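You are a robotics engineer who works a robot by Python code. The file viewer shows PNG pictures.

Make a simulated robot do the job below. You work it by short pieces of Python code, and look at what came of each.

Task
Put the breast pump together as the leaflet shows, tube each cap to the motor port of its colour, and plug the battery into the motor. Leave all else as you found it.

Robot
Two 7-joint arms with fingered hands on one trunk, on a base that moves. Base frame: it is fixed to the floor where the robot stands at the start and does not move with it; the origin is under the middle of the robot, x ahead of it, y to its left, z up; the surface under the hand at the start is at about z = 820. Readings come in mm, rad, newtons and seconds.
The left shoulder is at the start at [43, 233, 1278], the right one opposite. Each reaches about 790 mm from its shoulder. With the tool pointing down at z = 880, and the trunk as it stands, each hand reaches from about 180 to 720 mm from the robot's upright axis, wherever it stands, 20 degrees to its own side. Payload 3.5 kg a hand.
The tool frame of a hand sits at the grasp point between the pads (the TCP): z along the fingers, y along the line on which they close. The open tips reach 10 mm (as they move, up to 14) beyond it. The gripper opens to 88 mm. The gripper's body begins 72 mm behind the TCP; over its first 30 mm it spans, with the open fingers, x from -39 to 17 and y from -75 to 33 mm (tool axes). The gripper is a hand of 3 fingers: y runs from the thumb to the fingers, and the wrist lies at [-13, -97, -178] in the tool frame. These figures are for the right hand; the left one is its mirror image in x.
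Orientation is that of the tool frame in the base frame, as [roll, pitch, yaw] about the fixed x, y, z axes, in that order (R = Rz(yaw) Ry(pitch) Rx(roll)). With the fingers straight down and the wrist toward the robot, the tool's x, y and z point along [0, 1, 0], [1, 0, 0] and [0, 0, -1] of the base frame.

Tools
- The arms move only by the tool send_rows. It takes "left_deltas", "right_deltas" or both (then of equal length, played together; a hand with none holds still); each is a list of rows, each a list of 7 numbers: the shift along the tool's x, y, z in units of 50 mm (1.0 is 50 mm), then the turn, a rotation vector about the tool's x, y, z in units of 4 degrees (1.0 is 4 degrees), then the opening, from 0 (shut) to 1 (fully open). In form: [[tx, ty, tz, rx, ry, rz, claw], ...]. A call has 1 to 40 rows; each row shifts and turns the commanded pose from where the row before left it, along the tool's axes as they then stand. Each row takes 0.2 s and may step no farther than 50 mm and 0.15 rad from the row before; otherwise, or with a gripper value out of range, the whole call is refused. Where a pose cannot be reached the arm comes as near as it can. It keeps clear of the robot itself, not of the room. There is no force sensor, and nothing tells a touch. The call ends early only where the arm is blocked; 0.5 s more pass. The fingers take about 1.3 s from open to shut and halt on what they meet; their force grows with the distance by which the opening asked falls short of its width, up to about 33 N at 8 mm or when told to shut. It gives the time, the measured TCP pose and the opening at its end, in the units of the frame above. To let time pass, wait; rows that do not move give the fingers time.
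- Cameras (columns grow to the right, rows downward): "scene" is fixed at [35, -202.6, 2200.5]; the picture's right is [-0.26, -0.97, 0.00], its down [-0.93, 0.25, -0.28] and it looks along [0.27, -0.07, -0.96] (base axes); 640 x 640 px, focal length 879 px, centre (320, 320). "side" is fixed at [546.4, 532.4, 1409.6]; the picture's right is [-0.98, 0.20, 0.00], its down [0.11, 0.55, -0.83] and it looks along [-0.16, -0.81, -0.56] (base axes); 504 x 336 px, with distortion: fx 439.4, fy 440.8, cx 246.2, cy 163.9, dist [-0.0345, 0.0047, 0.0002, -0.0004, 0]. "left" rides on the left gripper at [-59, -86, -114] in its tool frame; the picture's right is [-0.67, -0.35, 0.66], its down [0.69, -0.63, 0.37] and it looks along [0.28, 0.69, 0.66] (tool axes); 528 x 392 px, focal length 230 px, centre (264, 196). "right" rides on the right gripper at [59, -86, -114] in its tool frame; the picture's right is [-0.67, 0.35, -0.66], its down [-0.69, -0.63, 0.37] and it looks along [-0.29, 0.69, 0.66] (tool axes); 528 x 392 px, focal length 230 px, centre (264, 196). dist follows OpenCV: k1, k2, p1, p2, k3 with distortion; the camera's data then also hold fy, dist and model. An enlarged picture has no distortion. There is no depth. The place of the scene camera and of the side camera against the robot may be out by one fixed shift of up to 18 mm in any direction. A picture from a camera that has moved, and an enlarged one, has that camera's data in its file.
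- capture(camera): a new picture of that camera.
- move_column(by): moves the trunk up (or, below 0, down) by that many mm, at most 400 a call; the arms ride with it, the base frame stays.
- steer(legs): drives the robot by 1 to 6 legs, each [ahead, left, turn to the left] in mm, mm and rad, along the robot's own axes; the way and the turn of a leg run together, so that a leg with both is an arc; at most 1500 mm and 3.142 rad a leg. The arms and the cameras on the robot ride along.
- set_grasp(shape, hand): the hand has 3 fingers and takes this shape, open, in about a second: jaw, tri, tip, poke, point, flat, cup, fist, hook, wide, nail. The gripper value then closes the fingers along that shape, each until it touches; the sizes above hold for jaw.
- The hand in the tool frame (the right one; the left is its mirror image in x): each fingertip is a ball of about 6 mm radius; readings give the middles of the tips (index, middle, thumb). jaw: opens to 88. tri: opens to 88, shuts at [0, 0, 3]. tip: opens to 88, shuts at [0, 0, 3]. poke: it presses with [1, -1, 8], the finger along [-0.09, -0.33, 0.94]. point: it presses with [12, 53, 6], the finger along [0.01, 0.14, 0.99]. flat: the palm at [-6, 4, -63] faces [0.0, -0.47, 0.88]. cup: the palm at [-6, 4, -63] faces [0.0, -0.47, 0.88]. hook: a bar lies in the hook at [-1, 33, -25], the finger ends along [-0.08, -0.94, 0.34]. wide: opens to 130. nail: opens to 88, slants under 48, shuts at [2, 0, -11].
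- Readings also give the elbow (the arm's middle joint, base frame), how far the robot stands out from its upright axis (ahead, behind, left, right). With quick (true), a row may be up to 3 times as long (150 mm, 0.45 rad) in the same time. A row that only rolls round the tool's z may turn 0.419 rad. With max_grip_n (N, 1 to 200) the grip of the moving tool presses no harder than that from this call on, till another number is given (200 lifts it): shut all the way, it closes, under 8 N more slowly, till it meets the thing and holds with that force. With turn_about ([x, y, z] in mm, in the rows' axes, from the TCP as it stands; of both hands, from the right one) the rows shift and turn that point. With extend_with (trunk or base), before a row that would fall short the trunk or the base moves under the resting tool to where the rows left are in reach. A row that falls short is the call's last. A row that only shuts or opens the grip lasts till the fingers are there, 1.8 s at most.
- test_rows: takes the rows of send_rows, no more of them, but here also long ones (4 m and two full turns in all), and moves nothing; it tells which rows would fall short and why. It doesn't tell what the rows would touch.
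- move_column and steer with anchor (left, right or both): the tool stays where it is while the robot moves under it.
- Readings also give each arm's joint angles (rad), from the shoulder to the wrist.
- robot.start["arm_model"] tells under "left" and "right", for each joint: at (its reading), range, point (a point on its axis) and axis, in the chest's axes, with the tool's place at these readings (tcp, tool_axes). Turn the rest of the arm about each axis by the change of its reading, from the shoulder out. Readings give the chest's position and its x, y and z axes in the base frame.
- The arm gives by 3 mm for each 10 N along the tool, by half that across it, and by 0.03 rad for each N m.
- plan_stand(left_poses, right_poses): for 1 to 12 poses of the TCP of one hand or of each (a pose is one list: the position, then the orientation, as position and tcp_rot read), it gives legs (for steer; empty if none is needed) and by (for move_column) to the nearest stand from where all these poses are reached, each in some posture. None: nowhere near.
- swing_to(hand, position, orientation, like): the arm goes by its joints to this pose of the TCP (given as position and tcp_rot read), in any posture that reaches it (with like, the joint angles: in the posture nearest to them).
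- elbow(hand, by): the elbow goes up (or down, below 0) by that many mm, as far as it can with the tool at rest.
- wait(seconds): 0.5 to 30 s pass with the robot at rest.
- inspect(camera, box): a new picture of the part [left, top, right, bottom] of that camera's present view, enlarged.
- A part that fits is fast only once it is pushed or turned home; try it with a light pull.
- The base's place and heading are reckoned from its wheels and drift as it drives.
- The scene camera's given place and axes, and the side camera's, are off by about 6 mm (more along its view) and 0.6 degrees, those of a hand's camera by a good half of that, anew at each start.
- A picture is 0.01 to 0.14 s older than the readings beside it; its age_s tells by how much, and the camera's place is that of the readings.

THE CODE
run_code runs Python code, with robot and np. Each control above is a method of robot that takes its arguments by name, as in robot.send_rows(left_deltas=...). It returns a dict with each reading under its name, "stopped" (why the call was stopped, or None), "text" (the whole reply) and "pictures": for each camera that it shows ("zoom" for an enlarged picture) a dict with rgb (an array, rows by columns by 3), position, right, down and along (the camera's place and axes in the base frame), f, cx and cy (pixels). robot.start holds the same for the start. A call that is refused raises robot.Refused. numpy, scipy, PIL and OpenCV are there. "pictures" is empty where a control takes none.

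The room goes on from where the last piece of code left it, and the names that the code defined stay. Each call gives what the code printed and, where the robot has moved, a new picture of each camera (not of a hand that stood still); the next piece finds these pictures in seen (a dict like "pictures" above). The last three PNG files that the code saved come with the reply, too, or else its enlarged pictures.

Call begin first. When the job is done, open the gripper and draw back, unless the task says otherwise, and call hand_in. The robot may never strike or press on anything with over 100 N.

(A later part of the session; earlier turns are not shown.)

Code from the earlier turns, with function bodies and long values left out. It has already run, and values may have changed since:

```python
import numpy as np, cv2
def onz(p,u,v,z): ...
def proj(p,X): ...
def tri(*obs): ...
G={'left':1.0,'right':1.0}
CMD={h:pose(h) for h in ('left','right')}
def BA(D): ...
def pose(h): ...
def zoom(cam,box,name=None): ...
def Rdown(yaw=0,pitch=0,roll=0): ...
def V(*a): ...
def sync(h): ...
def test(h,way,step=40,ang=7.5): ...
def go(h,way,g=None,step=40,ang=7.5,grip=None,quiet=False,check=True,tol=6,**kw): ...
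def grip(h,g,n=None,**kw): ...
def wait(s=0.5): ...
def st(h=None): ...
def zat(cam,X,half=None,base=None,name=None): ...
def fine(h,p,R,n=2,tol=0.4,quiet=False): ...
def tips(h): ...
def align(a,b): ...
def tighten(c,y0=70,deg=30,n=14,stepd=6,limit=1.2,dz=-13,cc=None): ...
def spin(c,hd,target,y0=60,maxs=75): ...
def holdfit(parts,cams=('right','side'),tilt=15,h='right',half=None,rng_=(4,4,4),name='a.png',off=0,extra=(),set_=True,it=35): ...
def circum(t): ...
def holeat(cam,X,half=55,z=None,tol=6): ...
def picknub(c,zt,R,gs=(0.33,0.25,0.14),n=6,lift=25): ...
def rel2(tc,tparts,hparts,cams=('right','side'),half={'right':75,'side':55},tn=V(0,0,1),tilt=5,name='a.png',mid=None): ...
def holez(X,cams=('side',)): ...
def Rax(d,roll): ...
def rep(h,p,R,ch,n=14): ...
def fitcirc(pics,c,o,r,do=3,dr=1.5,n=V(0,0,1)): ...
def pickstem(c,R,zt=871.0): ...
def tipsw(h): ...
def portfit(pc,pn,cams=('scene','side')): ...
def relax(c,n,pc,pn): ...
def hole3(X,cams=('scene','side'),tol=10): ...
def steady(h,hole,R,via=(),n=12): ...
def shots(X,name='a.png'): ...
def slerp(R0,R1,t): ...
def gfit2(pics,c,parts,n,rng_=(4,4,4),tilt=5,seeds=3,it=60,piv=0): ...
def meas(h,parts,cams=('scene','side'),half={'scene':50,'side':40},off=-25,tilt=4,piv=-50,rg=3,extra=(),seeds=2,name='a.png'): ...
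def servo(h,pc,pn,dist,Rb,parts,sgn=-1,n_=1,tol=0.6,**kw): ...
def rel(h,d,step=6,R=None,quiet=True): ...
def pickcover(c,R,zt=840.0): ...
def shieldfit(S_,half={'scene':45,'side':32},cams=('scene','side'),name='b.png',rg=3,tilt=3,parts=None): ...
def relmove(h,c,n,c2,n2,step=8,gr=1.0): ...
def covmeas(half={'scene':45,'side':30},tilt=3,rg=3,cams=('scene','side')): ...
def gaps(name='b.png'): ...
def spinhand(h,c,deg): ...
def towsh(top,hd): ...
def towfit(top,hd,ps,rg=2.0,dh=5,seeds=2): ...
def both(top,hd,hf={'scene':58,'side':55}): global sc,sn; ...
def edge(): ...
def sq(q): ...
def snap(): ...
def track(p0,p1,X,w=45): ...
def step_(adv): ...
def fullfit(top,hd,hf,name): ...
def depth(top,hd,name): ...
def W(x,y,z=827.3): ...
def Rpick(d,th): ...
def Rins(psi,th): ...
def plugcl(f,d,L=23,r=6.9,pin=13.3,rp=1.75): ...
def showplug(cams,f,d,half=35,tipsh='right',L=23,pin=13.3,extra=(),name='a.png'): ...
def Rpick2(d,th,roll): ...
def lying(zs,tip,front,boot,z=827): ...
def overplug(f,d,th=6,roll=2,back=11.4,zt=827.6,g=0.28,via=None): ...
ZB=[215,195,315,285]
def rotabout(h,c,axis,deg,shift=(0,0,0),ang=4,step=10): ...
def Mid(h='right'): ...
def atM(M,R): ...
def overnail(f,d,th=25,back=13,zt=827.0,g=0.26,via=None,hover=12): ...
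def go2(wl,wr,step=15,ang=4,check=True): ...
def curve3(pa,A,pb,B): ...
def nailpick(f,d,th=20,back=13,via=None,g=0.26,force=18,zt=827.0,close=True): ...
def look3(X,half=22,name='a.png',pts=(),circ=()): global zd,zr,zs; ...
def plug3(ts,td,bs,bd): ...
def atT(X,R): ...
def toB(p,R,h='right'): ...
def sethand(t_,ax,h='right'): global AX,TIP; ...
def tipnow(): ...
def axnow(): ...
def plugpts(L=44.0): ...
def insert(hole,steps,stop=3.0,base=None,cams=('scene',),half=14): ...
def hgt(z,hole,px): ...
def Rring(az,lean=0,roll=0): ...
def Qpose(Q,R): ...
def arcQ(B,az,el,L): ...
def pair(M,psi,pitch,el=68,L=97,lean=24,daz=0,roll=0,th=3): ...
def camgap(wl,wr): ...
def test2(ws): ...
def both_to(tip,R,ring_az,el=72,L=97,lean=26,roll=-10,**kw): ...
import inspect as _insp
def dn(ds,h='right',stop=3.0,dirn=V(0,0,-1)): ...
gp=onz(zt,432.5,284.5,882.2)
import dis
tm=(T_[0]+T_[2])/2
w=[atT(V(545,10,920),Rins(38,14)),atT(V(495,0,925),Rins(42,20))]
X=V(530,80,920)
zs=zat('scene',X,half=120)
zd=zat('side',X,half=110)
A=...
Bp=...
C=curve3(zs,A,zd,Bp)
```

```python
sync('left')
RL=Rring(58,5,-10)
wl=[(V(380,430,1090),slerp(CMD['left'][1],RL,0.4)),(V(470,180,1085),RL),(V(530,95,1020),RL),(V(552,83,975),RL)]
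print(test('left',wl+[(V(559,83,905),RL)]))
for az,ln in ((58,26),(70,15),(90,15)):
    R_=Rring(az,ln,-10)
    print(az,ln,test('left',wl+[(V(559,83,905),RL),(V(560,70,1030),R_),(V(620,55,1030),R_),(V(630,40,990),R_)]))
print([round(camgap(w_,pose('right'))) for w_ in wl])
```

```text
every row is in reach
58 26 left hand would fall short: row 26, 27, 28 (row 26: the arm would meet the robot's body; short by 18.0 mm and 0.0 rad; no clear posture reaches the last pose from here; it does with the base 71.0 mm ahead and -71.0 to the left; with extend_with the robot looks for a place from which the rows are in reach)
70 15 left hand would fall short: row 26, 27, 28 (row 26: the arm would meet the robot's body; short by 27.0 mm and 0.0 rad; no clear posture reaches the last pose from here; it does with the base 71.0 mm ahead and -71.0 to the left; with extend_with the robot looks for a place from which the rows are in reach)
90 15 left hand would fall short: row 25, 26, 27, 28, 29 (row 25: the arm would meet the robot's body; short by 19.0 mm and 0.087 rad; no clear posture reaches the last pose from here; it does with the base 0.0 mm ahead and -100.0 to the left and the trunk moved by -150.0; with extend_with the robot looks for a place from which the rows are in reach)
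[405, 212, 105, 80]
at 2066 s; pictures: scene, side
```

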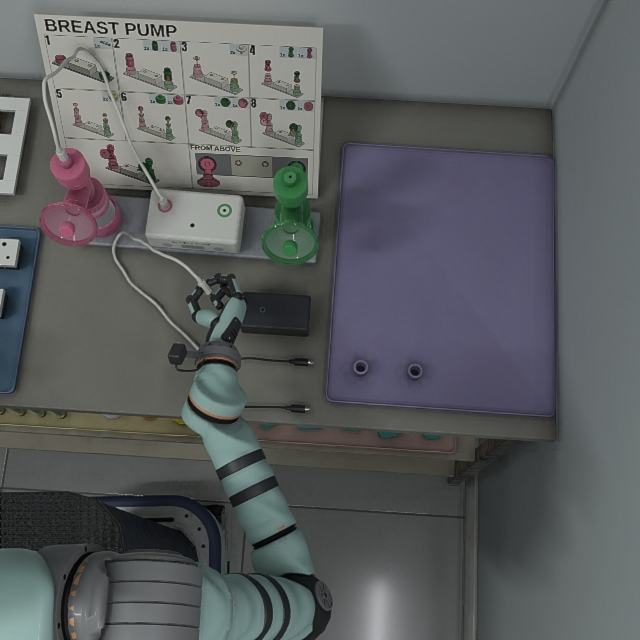

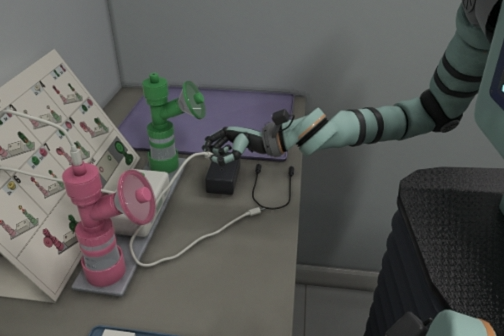

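```python
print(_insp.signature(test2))
pr,Rr=CMD['right']
Rn=Rins(42,10)
pend=gp+V(0,0,28)-Rn@tm
for az,ln,ro in ((58,0,-10),(70,0,-10),(70,-15,-10),(90,-15,-10),(80,-15,-25),(90,0,-25)):
    R_=Rring(az,ln,ro)
    for Q in (V(625,45,1015),):
        l=[wl[0],wl[1],wl[2],(V(580,80,1020),R_),Qpose(Q+V(0,0,30),R_),Qpose(Q,R_)]
        r_=[(pr,Rr),(pr,Rr),(pr,Rr),(pr+V(40,0,-10),Rn),(pend+V(0,0,30),Rn),(pend,Rn)]
        print(az,ln,ro,round(camgap(l[-1],r_[-1])),str(test2(l,r_))[:230])
```

```text
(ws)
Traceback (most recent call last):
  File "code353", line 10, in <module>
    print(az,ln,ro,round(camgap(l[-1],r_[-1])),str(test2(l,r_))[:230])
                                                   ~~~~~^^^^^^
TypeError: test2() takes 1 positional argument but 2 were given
at 2066 s; pictures: none, as the robot has not moved
```

```python
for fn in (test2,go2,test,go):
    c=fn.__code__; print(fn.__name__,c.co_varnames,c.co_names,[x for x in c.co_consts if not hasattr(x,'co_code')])
dis.dis(test2)
```

```text
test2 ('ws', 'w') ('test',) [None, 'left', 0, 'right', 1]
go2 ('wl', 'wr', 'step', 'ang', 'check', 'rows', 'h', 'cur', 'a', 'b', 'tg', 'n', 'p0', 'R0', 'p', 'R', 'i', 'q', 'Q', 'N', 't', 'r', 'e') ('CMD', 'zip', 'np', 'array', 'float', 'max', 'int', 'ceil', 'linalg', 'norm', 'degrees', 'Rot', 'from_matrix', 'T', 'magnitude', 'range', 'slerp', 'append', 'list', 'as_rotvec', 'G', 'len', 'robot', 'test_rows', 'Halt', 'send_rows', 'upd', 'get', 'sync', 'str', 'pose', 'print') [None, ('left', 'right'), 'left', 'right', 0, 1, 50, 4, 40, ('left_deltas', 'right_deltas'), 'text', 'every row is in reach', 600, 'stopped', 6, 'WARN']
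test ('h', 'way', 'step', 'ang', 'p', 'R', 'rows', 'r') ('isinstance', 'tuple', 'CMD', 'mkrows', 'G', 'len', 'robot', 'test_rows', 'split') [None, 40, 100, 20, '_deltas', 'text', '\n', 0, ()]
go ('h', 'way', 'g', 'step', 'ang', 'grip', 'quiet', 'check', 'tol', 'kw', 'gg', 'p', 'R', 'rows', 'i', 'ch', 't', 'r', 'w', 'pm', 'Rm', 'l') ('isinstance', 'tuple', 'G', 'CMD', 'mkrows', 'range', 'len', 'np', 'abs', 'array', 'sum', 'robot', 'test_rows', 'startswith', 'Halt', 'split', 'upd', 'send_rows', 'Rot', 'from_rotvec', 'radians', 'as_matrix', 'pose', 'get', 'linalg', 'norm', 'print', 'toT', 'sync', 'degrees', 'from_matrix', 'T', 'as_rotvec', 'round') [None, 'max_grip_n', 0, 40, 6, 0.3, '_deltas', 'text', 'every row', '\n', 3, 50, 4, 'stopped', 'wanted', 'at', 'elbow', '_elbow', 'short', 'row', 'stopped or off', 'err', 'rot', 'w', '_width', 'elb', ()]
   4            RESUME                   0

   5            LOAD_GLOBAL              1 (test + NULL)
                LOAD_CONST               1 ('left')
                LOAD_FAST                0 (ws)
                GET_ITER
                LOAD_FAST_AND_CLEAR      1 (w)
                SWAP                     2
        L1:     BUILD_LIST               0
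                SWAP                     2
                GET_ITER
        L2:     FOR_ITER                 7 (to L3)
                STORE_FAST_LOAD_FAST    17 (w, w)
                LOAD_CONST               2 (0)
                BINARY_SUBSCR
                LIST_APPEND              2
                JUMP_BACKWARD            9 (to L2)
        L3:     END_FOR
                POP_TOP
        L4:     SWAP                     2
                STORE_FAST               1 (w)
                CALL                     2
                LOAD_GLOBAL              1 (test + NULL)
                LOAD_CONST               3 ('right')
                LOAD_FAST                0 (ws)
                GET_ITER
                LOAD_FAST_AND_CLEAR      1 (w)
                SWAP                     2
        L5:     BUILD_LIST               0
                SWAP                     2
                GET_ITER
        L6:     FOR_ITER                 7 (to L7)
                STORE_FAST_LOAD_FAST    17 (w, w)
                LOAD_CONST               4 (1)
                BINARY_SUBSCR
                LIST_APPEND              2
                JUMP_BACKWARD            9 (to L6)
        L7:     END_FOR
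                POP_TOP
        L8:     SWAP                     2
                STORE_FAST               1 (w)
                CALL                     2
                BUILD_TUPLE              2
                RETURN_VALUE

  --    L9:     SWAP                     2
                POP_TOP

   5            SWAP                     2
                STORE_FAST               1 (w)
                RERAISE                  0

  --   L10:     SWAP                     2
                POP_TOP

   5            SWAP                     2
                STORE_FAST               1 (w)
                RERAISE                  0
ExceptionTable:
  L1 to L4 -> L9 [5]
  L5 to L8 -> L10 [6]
at 2066 s; pictures: none, as the robot has not moved
```

```python
from scipy.spatial.transform import Rotation as Rot_
def testb(wl,wr,step=100,ang=20):
    rows={'left':[],'right':[]}; cur={h:CMD[h] for h in rows}
    for a,b in zip(wl,wr):
        tg={'left':a,'right':b}; n=1
        for h in rows:
            n=max(n,int(np.ceil(np.linalg.norm(tg[h][0]-cur[h][0])/step)),int(np.ceil(np.degrees(Rot_.from_matrix(cur[h][1].T@tg[h][1]).magnitude())/ang)))
        for h in rows:
            p0,Ra=cur[h]; p,R=p0,Ra
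            for i in range(1,n+1):
                q=p0+(tg[h][0]-p0)*i/n; Q=slerp(Ra,tg[h][1],i/n)
                rows[h].append(list(R.T@(q-p)/50)+list(np.degrees(Rot_.from_matrix(R.T@Q).as_rotvec())/4)+[G[h]])
                p,R=q,Q
            cur[h]=tg[h]
    t=robot.test_rows(left_deltas=[[float(x) for x in r] for r in rows['left']],right_deltas=[[float(x) for x in r] for r in rows['right']])['text']
    return len(rows['left']), t.split('\n')[0]
for az,ln,ro in ((58,0,-10),(70,0,-10),(70,-15,-10),(90,-15,-10),(80,-15,-25),(90,0,-25)):
    R_=Rring(az,ln,ro)
    for Q in (V(625,45,1015),):
        l=[wl[0],wl[1],wl[2],(V(580,80,1020),R_),Qpose(Q+V(0,0,30),R_),Qpose(Q,R_)]
        r_=[(pr,Rr),(pr,Rr),(pr,Rr),(pr+V(40,0,-10),Rn),(pend+V(0,0,30),Rn),(pend,Rn)]
        print(az,ln,ro,round(camgap(l[-1],r_[-1])),str(testb(l,r_))[:330])
```

```text
58 0 -10 120 (11, 'left hand would fall short: row 10, 11 (row 10: the arm is stretched; short by 13.0 mm and 0.0 rad; the last pose is in reach with the trunk moved by -200.0 mm; with extend_with the robot looks for a place from which the rows are in reach)')
70 0 -10 113 (11, 'left hand would fall short: row 10, 11 (row 10: the arm is stretched; short by 16.0 mm and 0.0 rad; the last pose is in reach with the trunk moved by -100.0 mm; with extend_with the robot looks for a place from which the rows are in reach)')
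70 -15 -10 129 (12, 'left hand would fall short: row 11, 12 (row 11: the arm is stretched; short by 6.0 mm and 0.0 rad; the last pose is in reach with the trunk moved by -50.0 mm; with extend_with the robot looks for a place from which the rows are in reach)')
90 -15 -10 122 (12, "left hand would fall short: row 11, 12 (row 11: the arm would meet the robot's body; short by 14.0 mm and 0.0 rad; the last pose is in reach with the trunk moved by -200.0 mm; with extend_with the robot looks for a place from which the rows are in reach)")
80 -15 -25 99 (12, 'every row is in reach')
90 0 -25 85 (12, "left hand would fall short: row 11, 12 (row 11: the arm would meet the robot's body; short by 26.0 mm and 0.0 rad; the last pose is in reach with the trunk moved by -200.0 mm; with extend_with the robot looks for a place from which the rows are in reach)")
at 2066 s; pictures: scene, side
```

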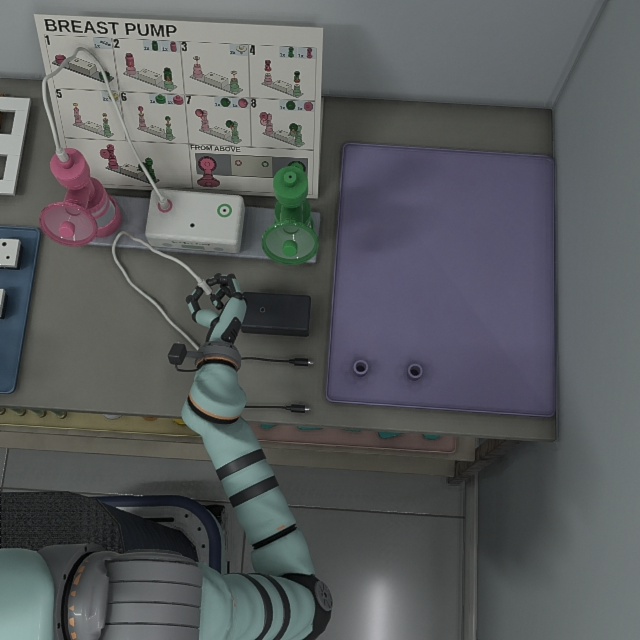

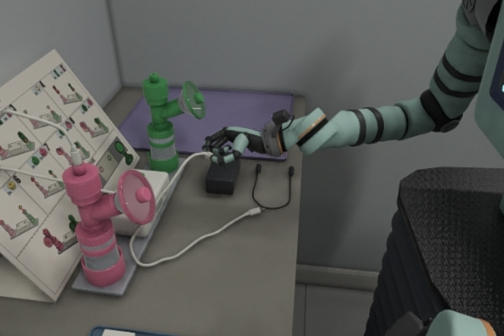

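```python
sync('right')
p0,Ra=CMD['right']; M0=p0+Ra@tm
Rb=Rpick(V(0,-1,0),10)
M1=V(452,42,842)
way=[]
for s in (0.25,0.5,0.75,1.0):
    M=M0+(M1-M0)*s; M[2]=M0[2]+(M1[2]-M0[2])*s**1.5
    way.append(atM(M,slerp(Ra,Rb,s)))
print(test('right',way))
go('right',way[:3],step=15,ang=5,tol=12)
z1=zoom('right',ZB)
st()
```

```text
every row is in reach
right [467.43  32.98 868.2 ] err [ 0.92 -0.28 -0.81] rot [-0.18  0.18  0.07] w 8.2 elb [ 177. -215. 1063.]
left [331.16 558.75 998.  ] x [-0.18  0.98  0.  ] y [0.98 0.18 0.  ] z [ 0.  0. -1.] w 62.2 J [ 1.6   1.67 -2.13  2.5   0.7  -1.08  2.05] el [  97.  744. 1347.]
right [467.43  32.98 868.2 ] x [0.17 0.97 0.16] y [ 0.97 -0.19  0.11] z [ 0.14  0.14 -0.98] w 8.2 J [ 0.32  0.86 -0.78  2.01  0.48 -1.38  1.81] el [ 177. -215. 1063.]
at 2070 s; pictures: scene, right, side, 4497_zoom.png
```

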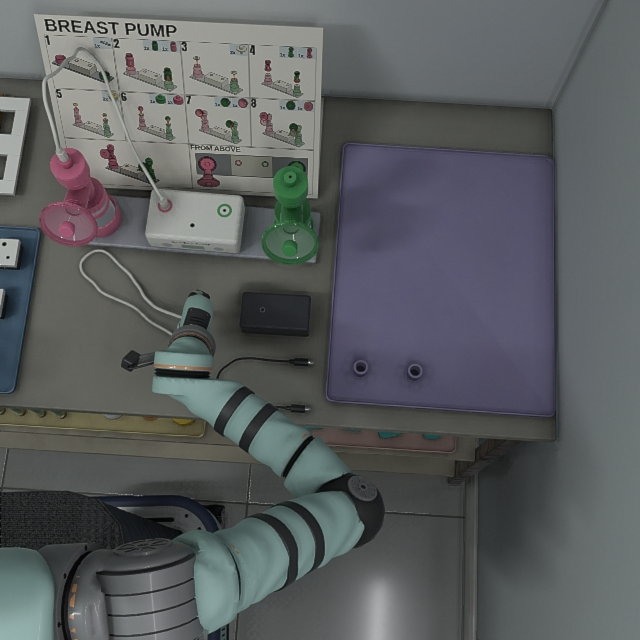

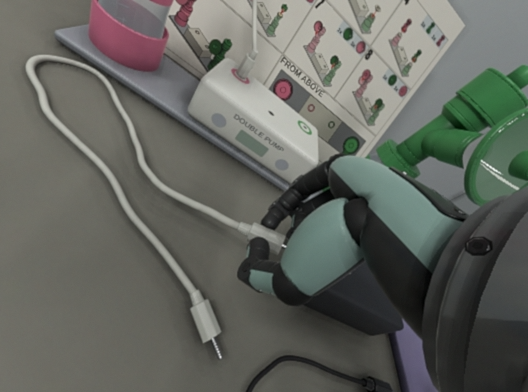

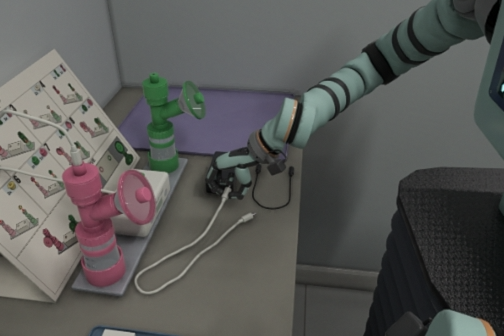

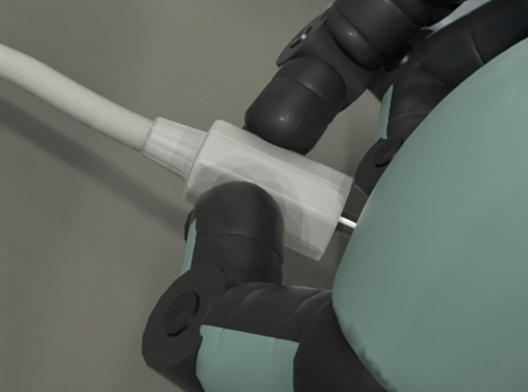

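```python
pc,Rc=CMD['right']
Rb=Rpick(V(-0.25,-0.97,0)/np.hypot(.25,.97),5)
go('right',[atM(V(480,42,850),Rb),atM(V(484,44,833),Rb)],step=8,ang=4,tol=12)
grip('right',0.3)
pc,Rc=CMD['right']
go('right',[(pc+V(0,0,40),Rc)],step=15,tol=12)
go('right',[(V(440,-90,1000),Rdown(0))],step=30,tol=12)
wait(1.5)
st()
zs=zat('scene',V(455,35,827),half=55)
```

```text
right [486.29  39.92 820.9 ] err [ 0.76 -0.63 -1.22] rot [-0.02  0.1   0.43] w 8.3 elb [ 216. -159. 1041.]
right [486.11  39.85 820.9 ] err [ 0.57 -0.69 -1.22] rot [-0.02  0.1   0.43] w 26.1 elb [ 216. -159. 1041.]
right [487.35  40.83 862.7 ] err [1.81 0.28 0.58] rot [-0.02  0.1   0.43] w 26.1 elb [ 223. -165. 1049.]
right [439.48 -89.39 998.3 ] err [-0.52  0.61 -1.7 ] rot [-0.46  0.03 -0.14] w 26.4 elb [ 141. -303. 1208.]
left [331.14 558.21 998.2 ] x [-0.18  0.98  0.  ] y [0.98 0.18 0.  ] z [ 0.  0. -1.] w 62.2 J [ 1.6   1.67 -2.12  2.5   0.7  -1.08  2.04] el [ 102.  747. 1349.]
right [439.33 -89.56 998.3 ] x [ 0.    1.   -0.01] y [ 1. -0. -0.] z [-0.   -0.01 -1.  ] w 26.4 J [ 0.21  1.41 -0.38  2.26  1.14 -1.33  1.4 ] el [ 141. -304. 1208.]
at 2079 s; pictures: scene, right, side, 4508_zoom.png
```

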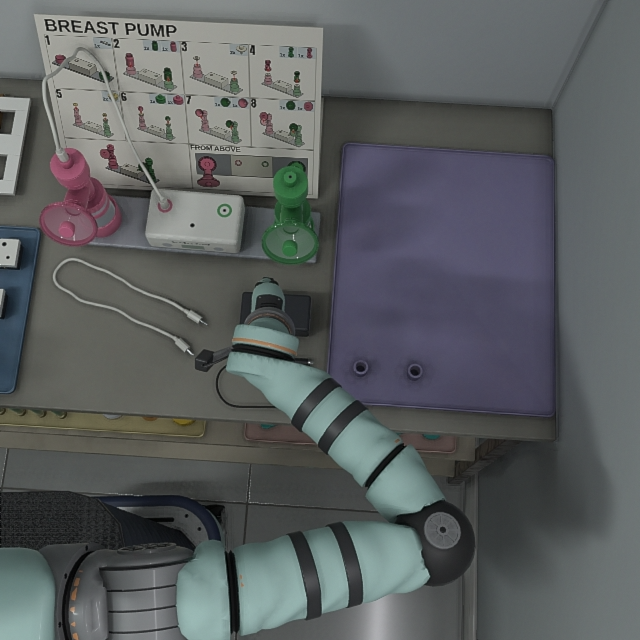

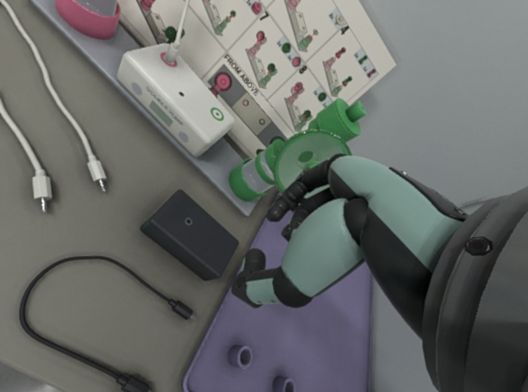

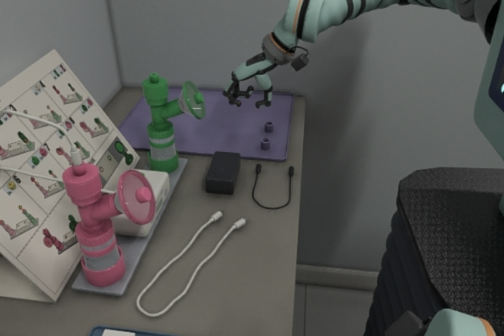

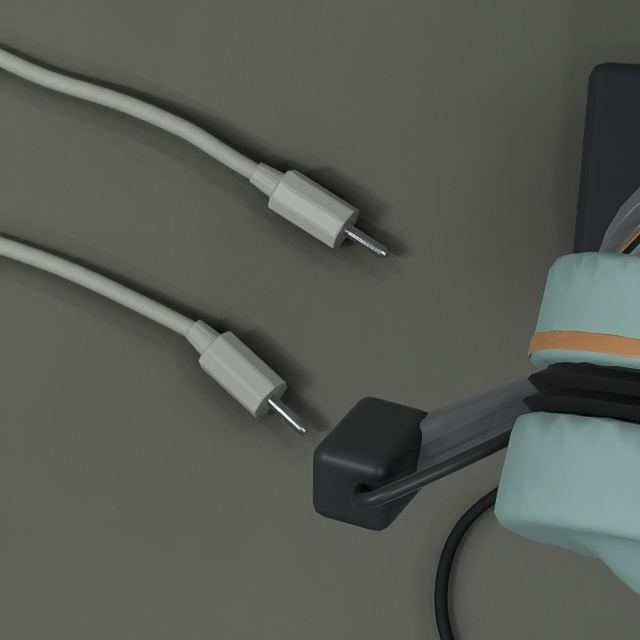

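```python
f,d=lying(zs,(307,432),(272,402),(192,332))
print(f,d)
f1,d1=lying(zs,(388,255),(347,228),(255,174)); print(f1,d1)
Rp=Rpick(d,20)
print(test('right',[(f-d*13+V(0,0,40),Rp),(f-d*13+V(0,0,-5),Rp)]))
nailpick(f,d,th=20,back=13,via=[],force=14)
st(); print(tips('right'))
```

```text
f [430.25  45.62 827.  ] d [-0.6 -0.8  0. ] len 43.35396426885545 pin 13.058187904264852
[430.25  45.62 827.  ] [-0.6 -0.8  0. ]
f [480.63  30.64 827.  ] d [-0.47 -0.88 -0.  ] len 44.445152100243114 pin 13.984862025151257
[480.63  30.64 827.  ] [-0.47 -0.88 -0.  ]
every row is in reach
fine right [435.84  49.23 830.1 ] err [ 0.36 -1.67  0.75] rot [ 0.34  0.26 -0.21] elb [ 235. -101. 1021.]
meas [435.    50.41 819.9 ] lag -0.2 side [-0.85  1.18  0.  ] rot [-0.16 -0.02  0.04] w 24.3 tipz [-10.3 -38.2 -11.6]
meas [435.43  49.5  818.  ] lag -0.6 side [-0.42  0.28  0.  ] rot [-0.12  0.03 -0.04] w 24.3 tipz [-10.3 -38.2 -11.6]
meas [435.1   50.13 817.8 ] lag 0.4 side [-0.75  0.9   0.  ] rot [-0.16 -0.02 -0.02] w 24.4 tipz [-10.3 -38.2 -11.6]
meas [435.39  49.91 817.7 ] lag 1.5 side [-0.46  0.69  0.  ] rot [-0.14 -0.09  0.  ] w 23.8 tipz [-12.  -38.2 -11.6]
meas [435.55  49.76 817.8 ] lag 2.8 side [-0.3   0.53  0.  ] rot [-0.14 -0.09  0.  ] w 23.1 tipz [-12.  -38.2 -11.6]
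tips [array([453.3,  42.6, 828.5]), array([437.8,  56.4, 855.9]), array([425.5,  63.5, 828.3])] M err [ 0.8 -2.3  0.5]
right [436.02  48.12 817.7 ] err [ 0.18 -1.1   1.2 ] rot [-0.08 -0.01  0.02] w 11.0 elb [ 237.  -98. 1024.]
9.4 [  2.7   9.3 -11.1  -7.4  -3.1 -46.4   1.6 -13.3 -12.4]
right [435.84  48.06 824.5 ] err [-0.01 -1.17 -1.  ] rot [-0.01  0.08  0.1 ] w 8.3 elb [ 233.  -97. 1023.]
12 8.0 [  3.    9.1 -10.4  -6.9  -2.4 -47.6   2.1 -12.  -12. ]
right [435.84  48.06 824.5 ] err [-0.01 -1.17 -1.  ] rot [-0.01  0.08  0.1 ] w 8.5 elb [ 233.  -97. 1023.]
14 8.6 [  3.1   9.1 -11.9  -7.3  -2.6 -49.4   2.1 -12.  -12. ]
left [331.58 559.96 999.2 ] x [-0.18  0.98  0.  ] y [0.98 0.18 0.  ] z [ 0.  0. -1.] w 62.2 J [ 1.6   1.67 -2.12  2.51  0.7  -1.09  2.04] el [ 101.  743. 1347.]
right [435.84  48.06 824.5 ] x [ 0.56  0.75 -0.34] y [ 0.8  -0.6  -0.01] z [-0.21 -0.27 -0.94] w 8.6 J [ 0.53  0.45 -0.91  1.64  1.02 -2.51  2.47] el [ 233.  -97. 1023.]
[[  3.1   9.1 -11.9]
 [ -7.3  -2.6 -49.4]
 [  2.1 -12.  -12. ]]
at 2091 s; pictures: scene, right, side, b.png
```

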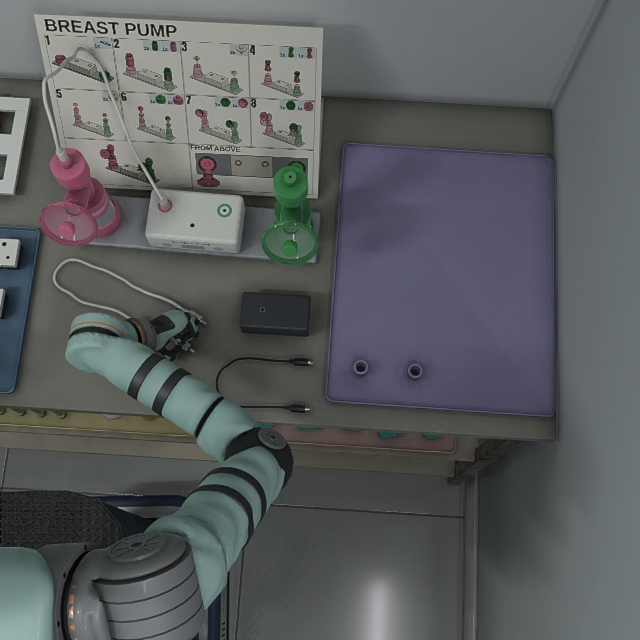

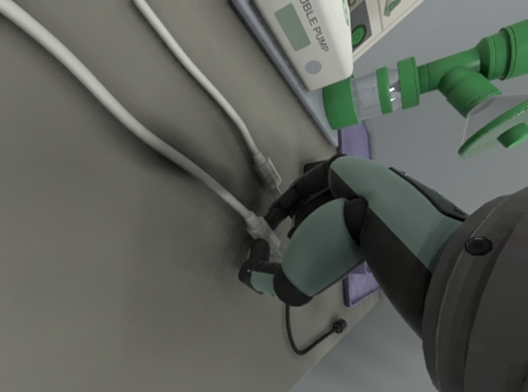

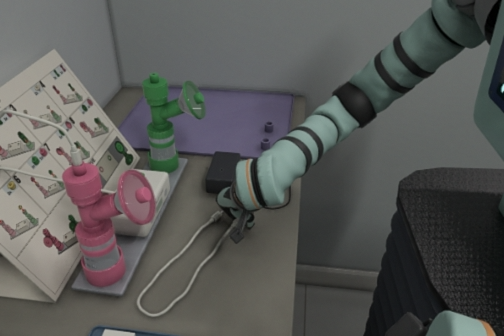

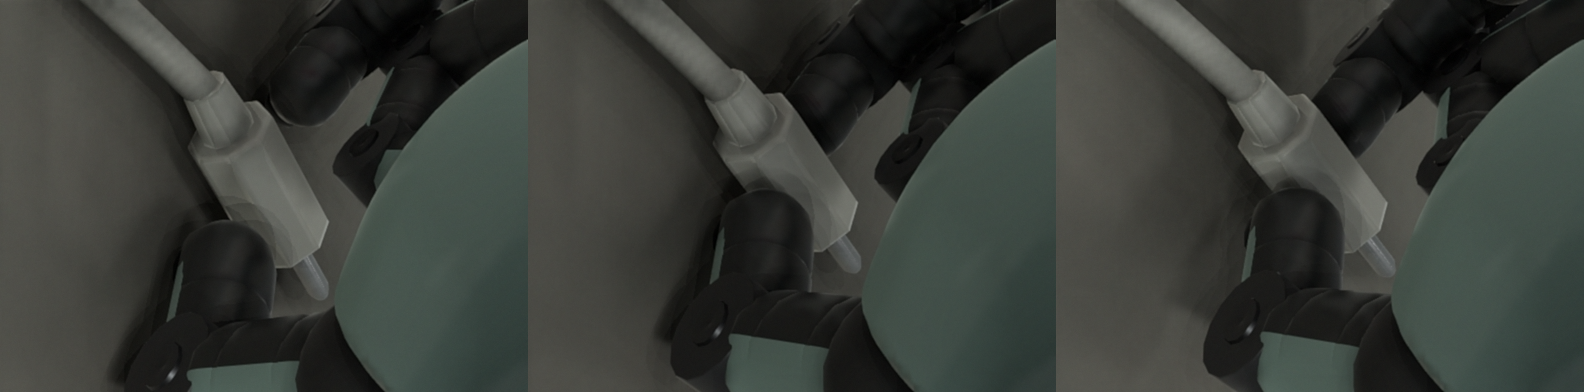

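```python
T_=tips('right'); tm=(T_[0]+T_[2])/2
sync('right')
p0,Ra=CMD['right']; M0=p0+Ra@tm
Rb=Rins(42,20)
M1=V(515,25,940)
way=[]
for s in (0.15,0.35,0.55,0.75,1.0):
    M=M0+(M1-M0)*s**1.5; M[2]=M0[2]+(M1[2]-M0[2])*min(1,s*1.25)
    way.append(atM(M,slerp(Ra,Rb,s)))
print(test('right',way))
go('right',way,step=15,ang=5,tol=12)
z1=zoom('right',ZB)
st(); print(tips('right'))
zs=zat('scene',M1+V(0,0,-5),half=24); zd=zat('side',M1+V(0,0,-5),half=30)
```

```text
every row is in reach
right [524.21  32.41 935.  ] err [0.56 1.57 1.53] rot [-0.41  0.14  0.3 ] w 7.9 elb [  82. -156.  992.]
left [331.74 559.8  999.1 ] x [-0.18  0.98  0.  ] y [0.98 0.18 0.01] z [ 0.01  0.   -1.  ] w 62.2 J [ 1.6   1.67 -2.12  2.5   0.7  -1.08  2.05] el [  99.  745. 1346.]
right [524.21  32.41 935.  ] x [0.26 0.24 0.94] y [ 0.67 -0.74  0.  ] z [ 0.69  0.63 -0.35] w 7.9 J [-0.01  0.53 -0.39  1.91 -0.31 -0.72  2.56] el [  82. -156.  992.]
[[  3.2   7.9 -10.4]
 [ -7.3  -2.6 -49.4]
 [  1.8 -12.1 -11.5]]
at 2095 s; pictures: scene, right, side, 4537_zoom.png, 4539_zoom.png, 4541_zoom.png
```

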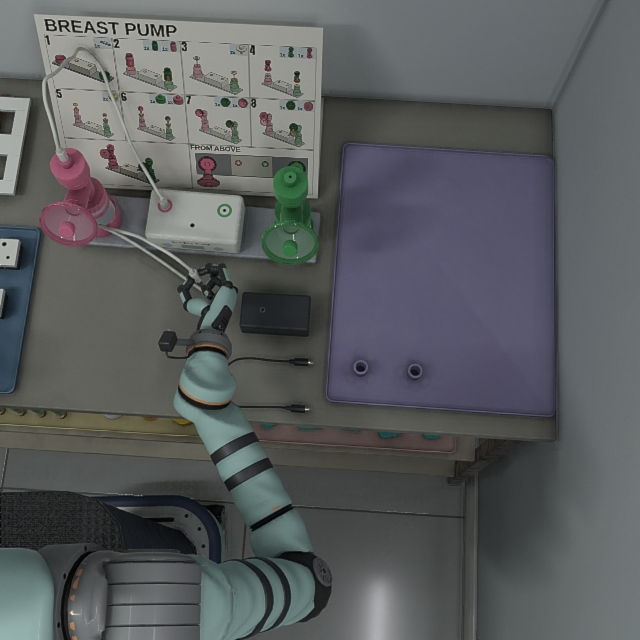

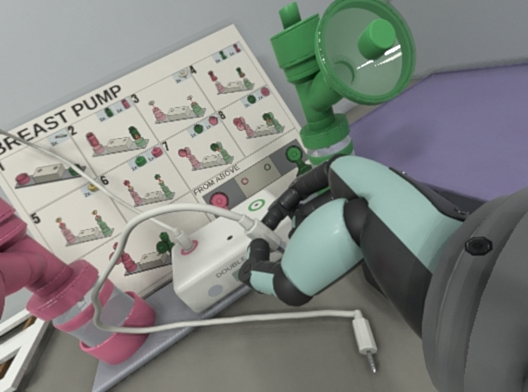

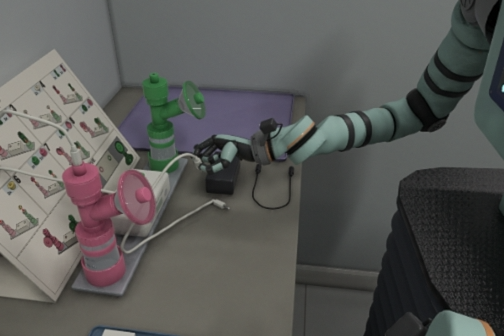

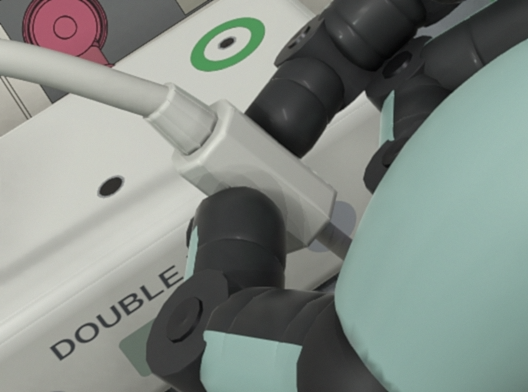

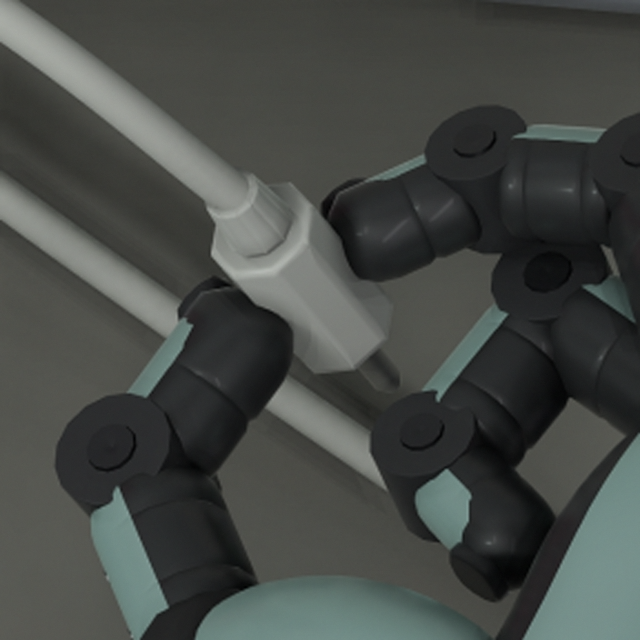

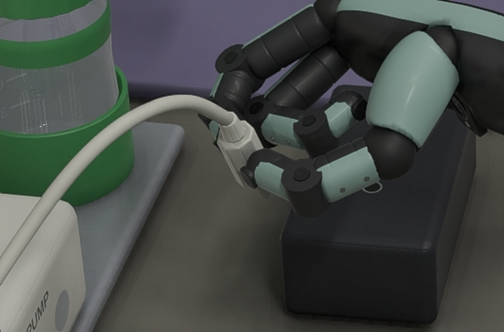

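```python
bt=tri((zs,232,196),(zd,228,120),(z1,160,102)); print(bt)
fc=tri((zs,349,333),(z1,312,224)); print(fc)
ax=fc[0]-bt[0]; print(np.linalg.norm(ax)); ax/=np.linalg.norm(ax)
pr,Rr=pose('right'); at=Rr.T@ax
print(ax, np.degrees(np.arccos(-ax[2])), at, np.degrees(np.arctan2(at[2],-at[0])), Rr.T@(bt[0]+ax*43.9-pr), Rr.T@(bt[0]-pr))
print(proj(zs,bt[0]+ax*42.2))
zb=zat('side',V(520,130,880),half=110)
```

```text
(array([520.68,  32.87, 957.47]), array([0.12, 0.12, 0.17]))
(array([515.22,  23.13, 928.2 ]), array([0.02, 0.02]))
31.324497303660614
[-0.17 -0.31 -0.93] 20.880545239024503 [-0.99  0.11  0.01] 0.4983997251467878 [-23.37   2.16  -9.61] [20.27 -2.63 -9.99]
[388.2  379.51]
at 2095 s; pictures: 4544_zoom.png
```

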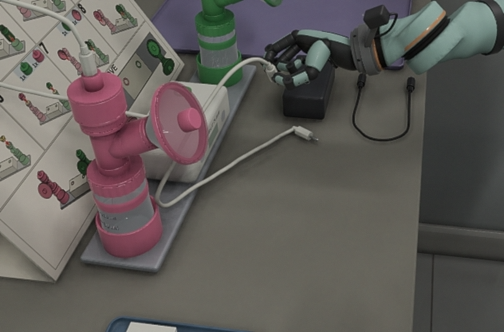

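```python
sethand(bt[0]+ax*43.9,ax)
grip('right',0,n=17)
sync('right')
pr,Rr=CMD['right']
Rn=align(ax,V(0,0,-1))@Rr
print(Rn)
M1=V(540,20,945)
w=[atM(M1,Rn)]
print(test('right',w))
go('right',w,step=5,ang=2,tol=12)
z1=zoom('right',ZB)
st(); print(tips('right'))
zs=zat('scene',M1+V(0,0,-5),half=24); zd=zat('side',M1+V(0,0,-5),half=30)
```

```text
right [524.15  32.28 934.8 ] err [0.5  1.44 1.33] rot [-0.3   0.17  0.06] w 7.8 elb [  84. -157.  991.]
[[ 0.08  0.68  0.73]
 [-0.08 -0.72  0.68]
 [ 0.99 -0.11 -0.01]]
every row is in reach
right [549.53  25.72 939.8 ] err [ 0.05 -1.61 -2.36] rot [ 0.14 -0.15 -0.18] w 7.6 elb [ 67. -76. 962.]
left [331.74 559.8  999.  ] x [-0.18  0.98  0.  ] y [0.98 0.18 0.01] z [ 0.01  0.   -1.  ] w 62.2 J [ 1.6   1.67 -2.12  2.5   0.7  -1.08  2.05] el [  99.  745. 1346.]
right [549.53  25.72 939.8 ] x [ 0.08 -0.08  0.99] y [ 0.68 -0.73 -0.11] z [ 0.73  0.68 -0.  ] w 7.6 J [-0.03  0.22 -0.12  1.69 -0.59 -0.16  2.55] el [ 67. -76. 962.]
[[  3.2   7.9 -10.4]
 [ -7.3  -2.6 -49.4]
 [  1.8 -12.1 -11.5]]
at 2099 s; pictures: scene, right, side, 4549_zoom.png, 4551_zoom.png, 4553_zoom.png
```

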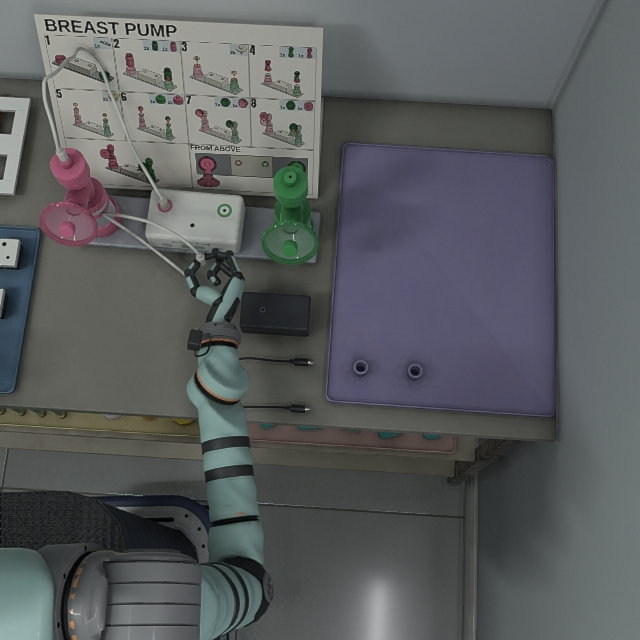

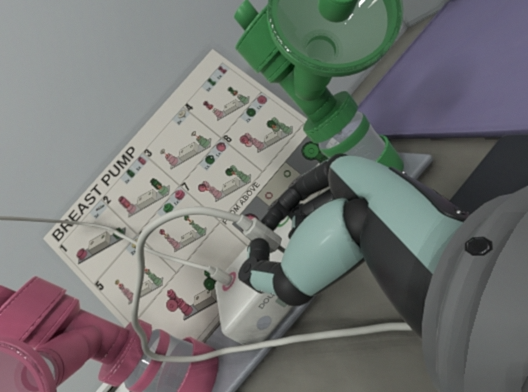

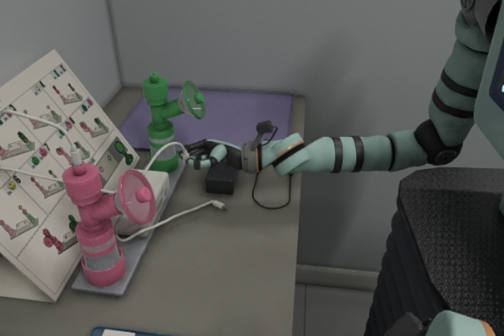

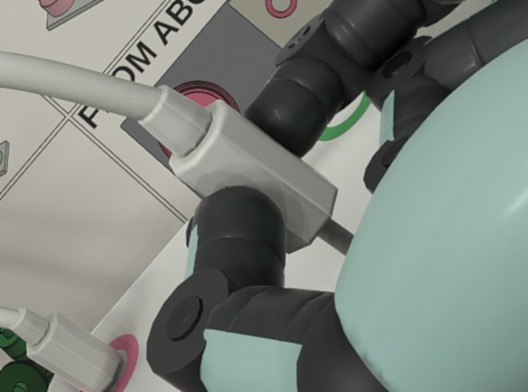

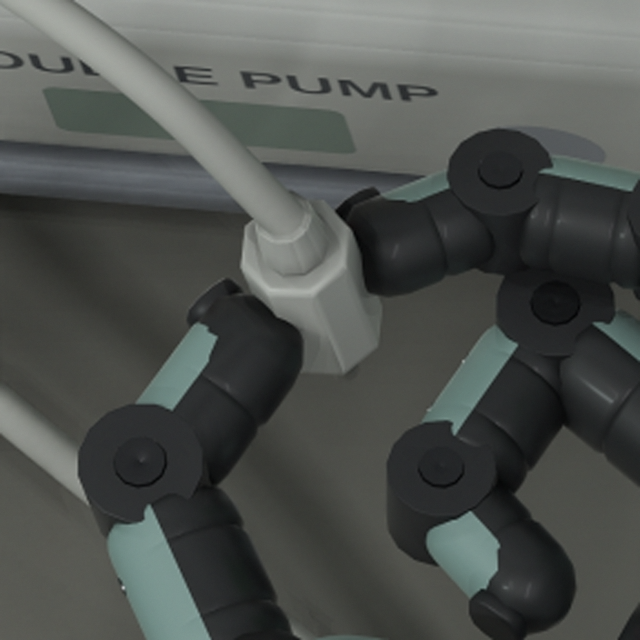

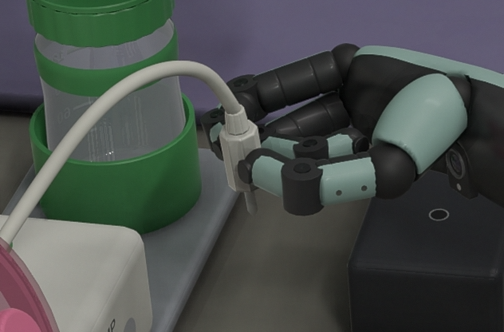

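```python
t_,ax=plug3((347,364),(252,209),(281,222),(234,112))
sethand(t_+ax*1.75,ax)
pr,Rr=CMD['right']
w=[atT(V(600,10,908),Rr),atT(gp+V(0,0,16),Rr)]
print(test('right',w+[atT(gp+V(0,0,-8),Rr)]))
go('right',w,step=8,ang=2,tol=12)
z1=zoom('right',ZB)
st(); print(tips('right'))
X=gp+V(0,0,25)
zs=zat('scene',X,half=22); zd=zat('side',X,half=30)
```

```text
tip [541.48  19.36 921.38] [0.07 0.07] boot [543.6   21.81 962.2 ] [0.25 0.25] len 41.0
axis [-0.05 -0.06 -1.  ] tilt 4.5 tool [-0.99  0.12 -0.07] theta -4.3 tip tool [-18.45   1.24 -10.14]
every row is in reach
right [660.19  13.66 921.  ] err [1.46 2.95 0.27] rot [ 0.14 -0.15 -0.18] w 7.6 elb [179. -53. 983.]
left [331.74 559.8  999.2 ] x [-0.18  0.98  0.  ] y [0.98 0.18 0.01] z [ 0.01  0.   -1.  ] w 62.2 J [ 1.6   1.67 -2.13  2.51  0.7  -1.09  2.05] el [  99.  745. 1346.]
right [660.19  13.66 921.  ] x [ 0.08 -0.08  0.99] y [ 0.68 -0.73 -0.11] z [ 0.73  0.68 -0.  ] w 7.6 J [ 0.33  0.17  0.06  1.16 -0.64  0.08  2.41] el [179. -53. 983.]
[[  3.2   7.9 -10.4]
 [ -7.3  -2.6 -49.4]
 [  1.8 -12.1 -11.5]]
at 2102 s; pictures: scene, right, side, 4558_zoom.png, 4560_zoom.png, 4562_zoom.png
```

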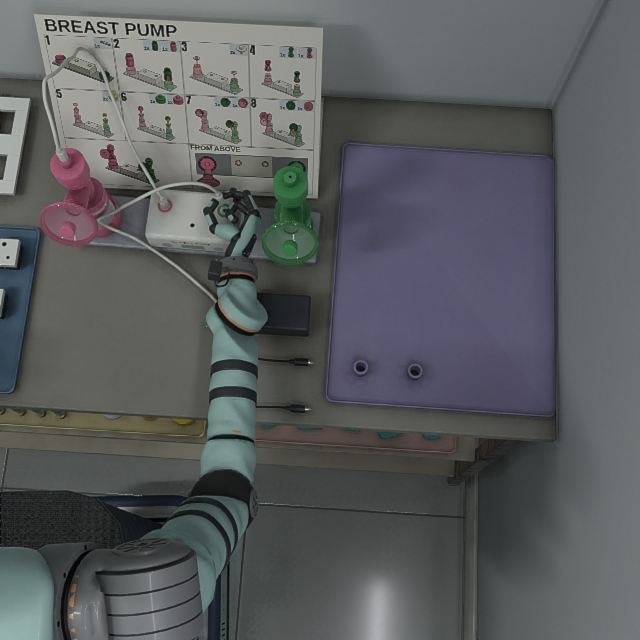

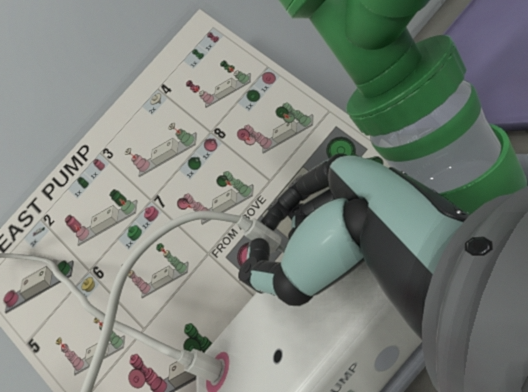

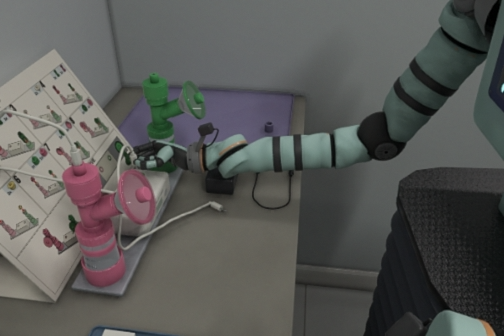

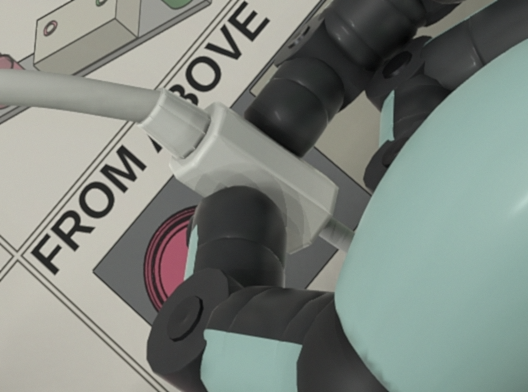

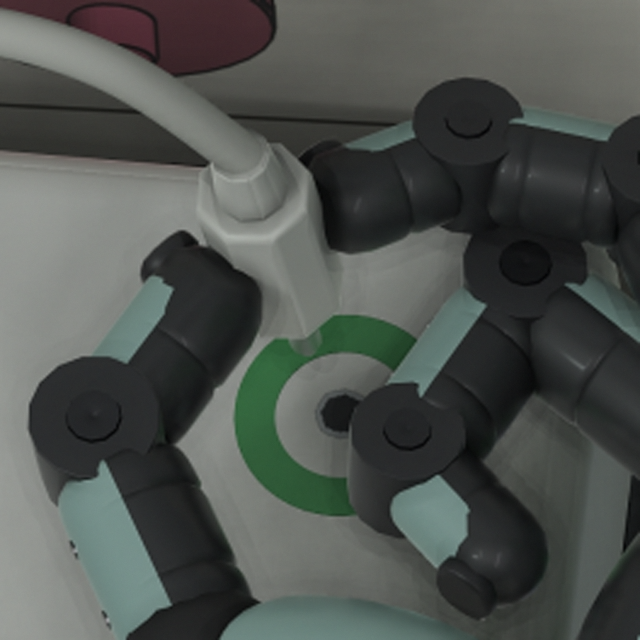

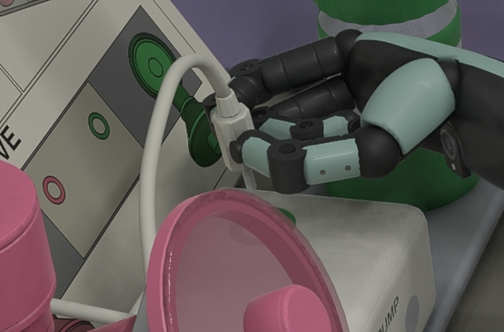

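```python
t_,ax=plug3((305,340),(251,186),(241,162),(224,94))
print(onz(zs,338,413,882.2))
sethand(t_+ax*1.75,ax)
sync('right')
pr,Rr=CMD['right']
Rn=slerp(Rr,align(ax,V(0,0,-1))@Rr,0.5)
print(Rn)
w=[atT(gp+V(0,0,3),Rn)]
print(test('right',w+[atT(gp+V(0,0,-8),Rn)]))
print('lowest', [np.round((w[0][0]+Rn@V(*q)),0) for q in ((-14,0,-35),(-24,35,-60),(-24,20,-100),(-13,-97,-178))])
```

```text
tip [651.22   4.91 900.98] [0.17 0.17] boot [653.83   7.68 941.64] [0.47 0.47] len 40.8
axis [-0.06 -0.07 -1.  ] tilt 5.4 tool [-0.99  0.12 -0.09] theta -5.1 tip tool [-19.92   2.53 -12.45]
[650.71   3.19 882.2 ]
[[ 0.05  0.68  0.73]
 [-0.11 -0.72  0.68]
 [ 0.99 -0.12  0.04]]
every row is in reach
lowest [array([631., -15., 892.]), array([636., -56., 877.]), array([597., -72., 877.]), array([461., -42., 898.])]
at 2102 s; pictures: scene, side
```

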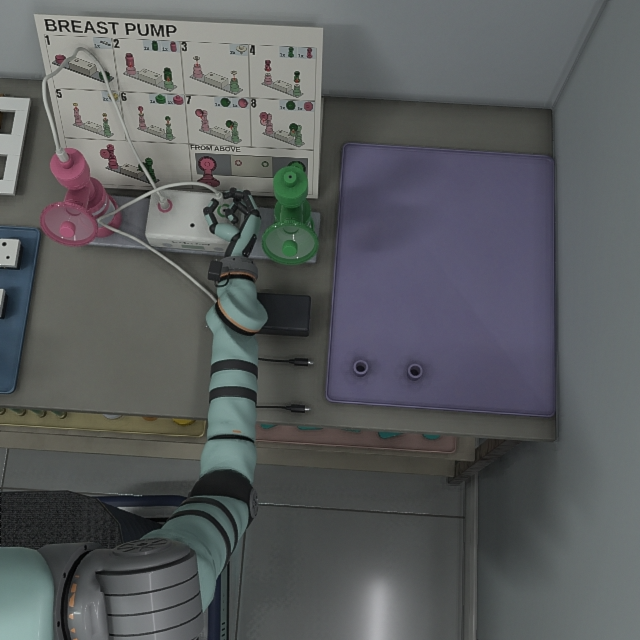

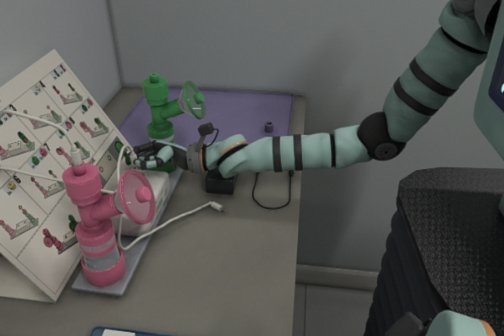

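```python
gp=V(650.7,2.9,882.2)
Rn=Rot_.from_rotvec(np.radians(-4)*V(0,0,1)).as_matrix()@Rr
Rn=Rot_.from_rotvec(np.radians(-4)*Rn[:,1]).as_matrix()@Rn
print(Rn)
assert Rn[2,2]<-0.05
w=[atT(gp+V(0,0,2),Rn)]
print('lowest', [np.round((w[0][0]+Rn@V(*q)),0) for q in ((-14,0,-35),(-24,35,-60),(-24,20,-100),(-13,-65,-140),(-13,-97,-178))])
go('right',w,step=5,ang=2,tol=12)
fine('right',*w[0],n=1)
z1=zoom('right',ZB)
st(); print(tipnow(),axnow())
X=gp+V(0,0,15)
zs=zat('scene',X,half=18); zd=zat('side',X,half=26)
print([np.round(proj(zs,gp+V(0,0,h_)),0) for h_ in (0,2,3.75,6)])
```

```text
[[ 0.13  0.63  0.77]
 [-0.04 -0.77  0.63]
 [ 0.99 -0.11 -0.07]]
lowest [array([631., -12., 894.]), array([632., -55., 882.]), array([592., -69., 886.]), array([510., -29., 910.]), array([460., -28., 916.])]
right [658.57   8.1  905.2 ] err [-1.21 -1.1   0.19] rot [-0.15 -0.2  -0.06] w 7.6 elb [178. -41. 979.]
fine right [660.69   9.59 903.9 ] err [ 0.91  0.4  -1.11] rot [-0.04  0.3   0.06] elb [179. -41. 981.]
left [331.67 559.99 999.1 ] x [-0.18  0.98  0.  ] y [0.98 0.18 0.01] z [ 0.01  0.   -1.  ] w 62.2 J [ 1.6   1.67 -2.13  2.51  0.7  -1.09  2.05] el [  99.  745. 1346.]
right [660.69   9.59 903.9 ] x [ 0.13 -0.04  0.99] y [ 0.63 -0.77 -0.12] z [ 0.77  0.63 -0.08] w 7.6 J [ 0.33  0.13  0.08  1.16 -0.65 -0.02  2.39] el [179. -41. 981.]
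[651.51   3.28 883.14] [-0.12 -0.11 -0.99]
[array([343., 375.]), array([341., 366.]), array([339., 359.]), array([336., 350.])]
at 2104 s; pictures: scene, right, side, 4569_zoom.png, 4571_zoom.png, 4573_zoom.png
```

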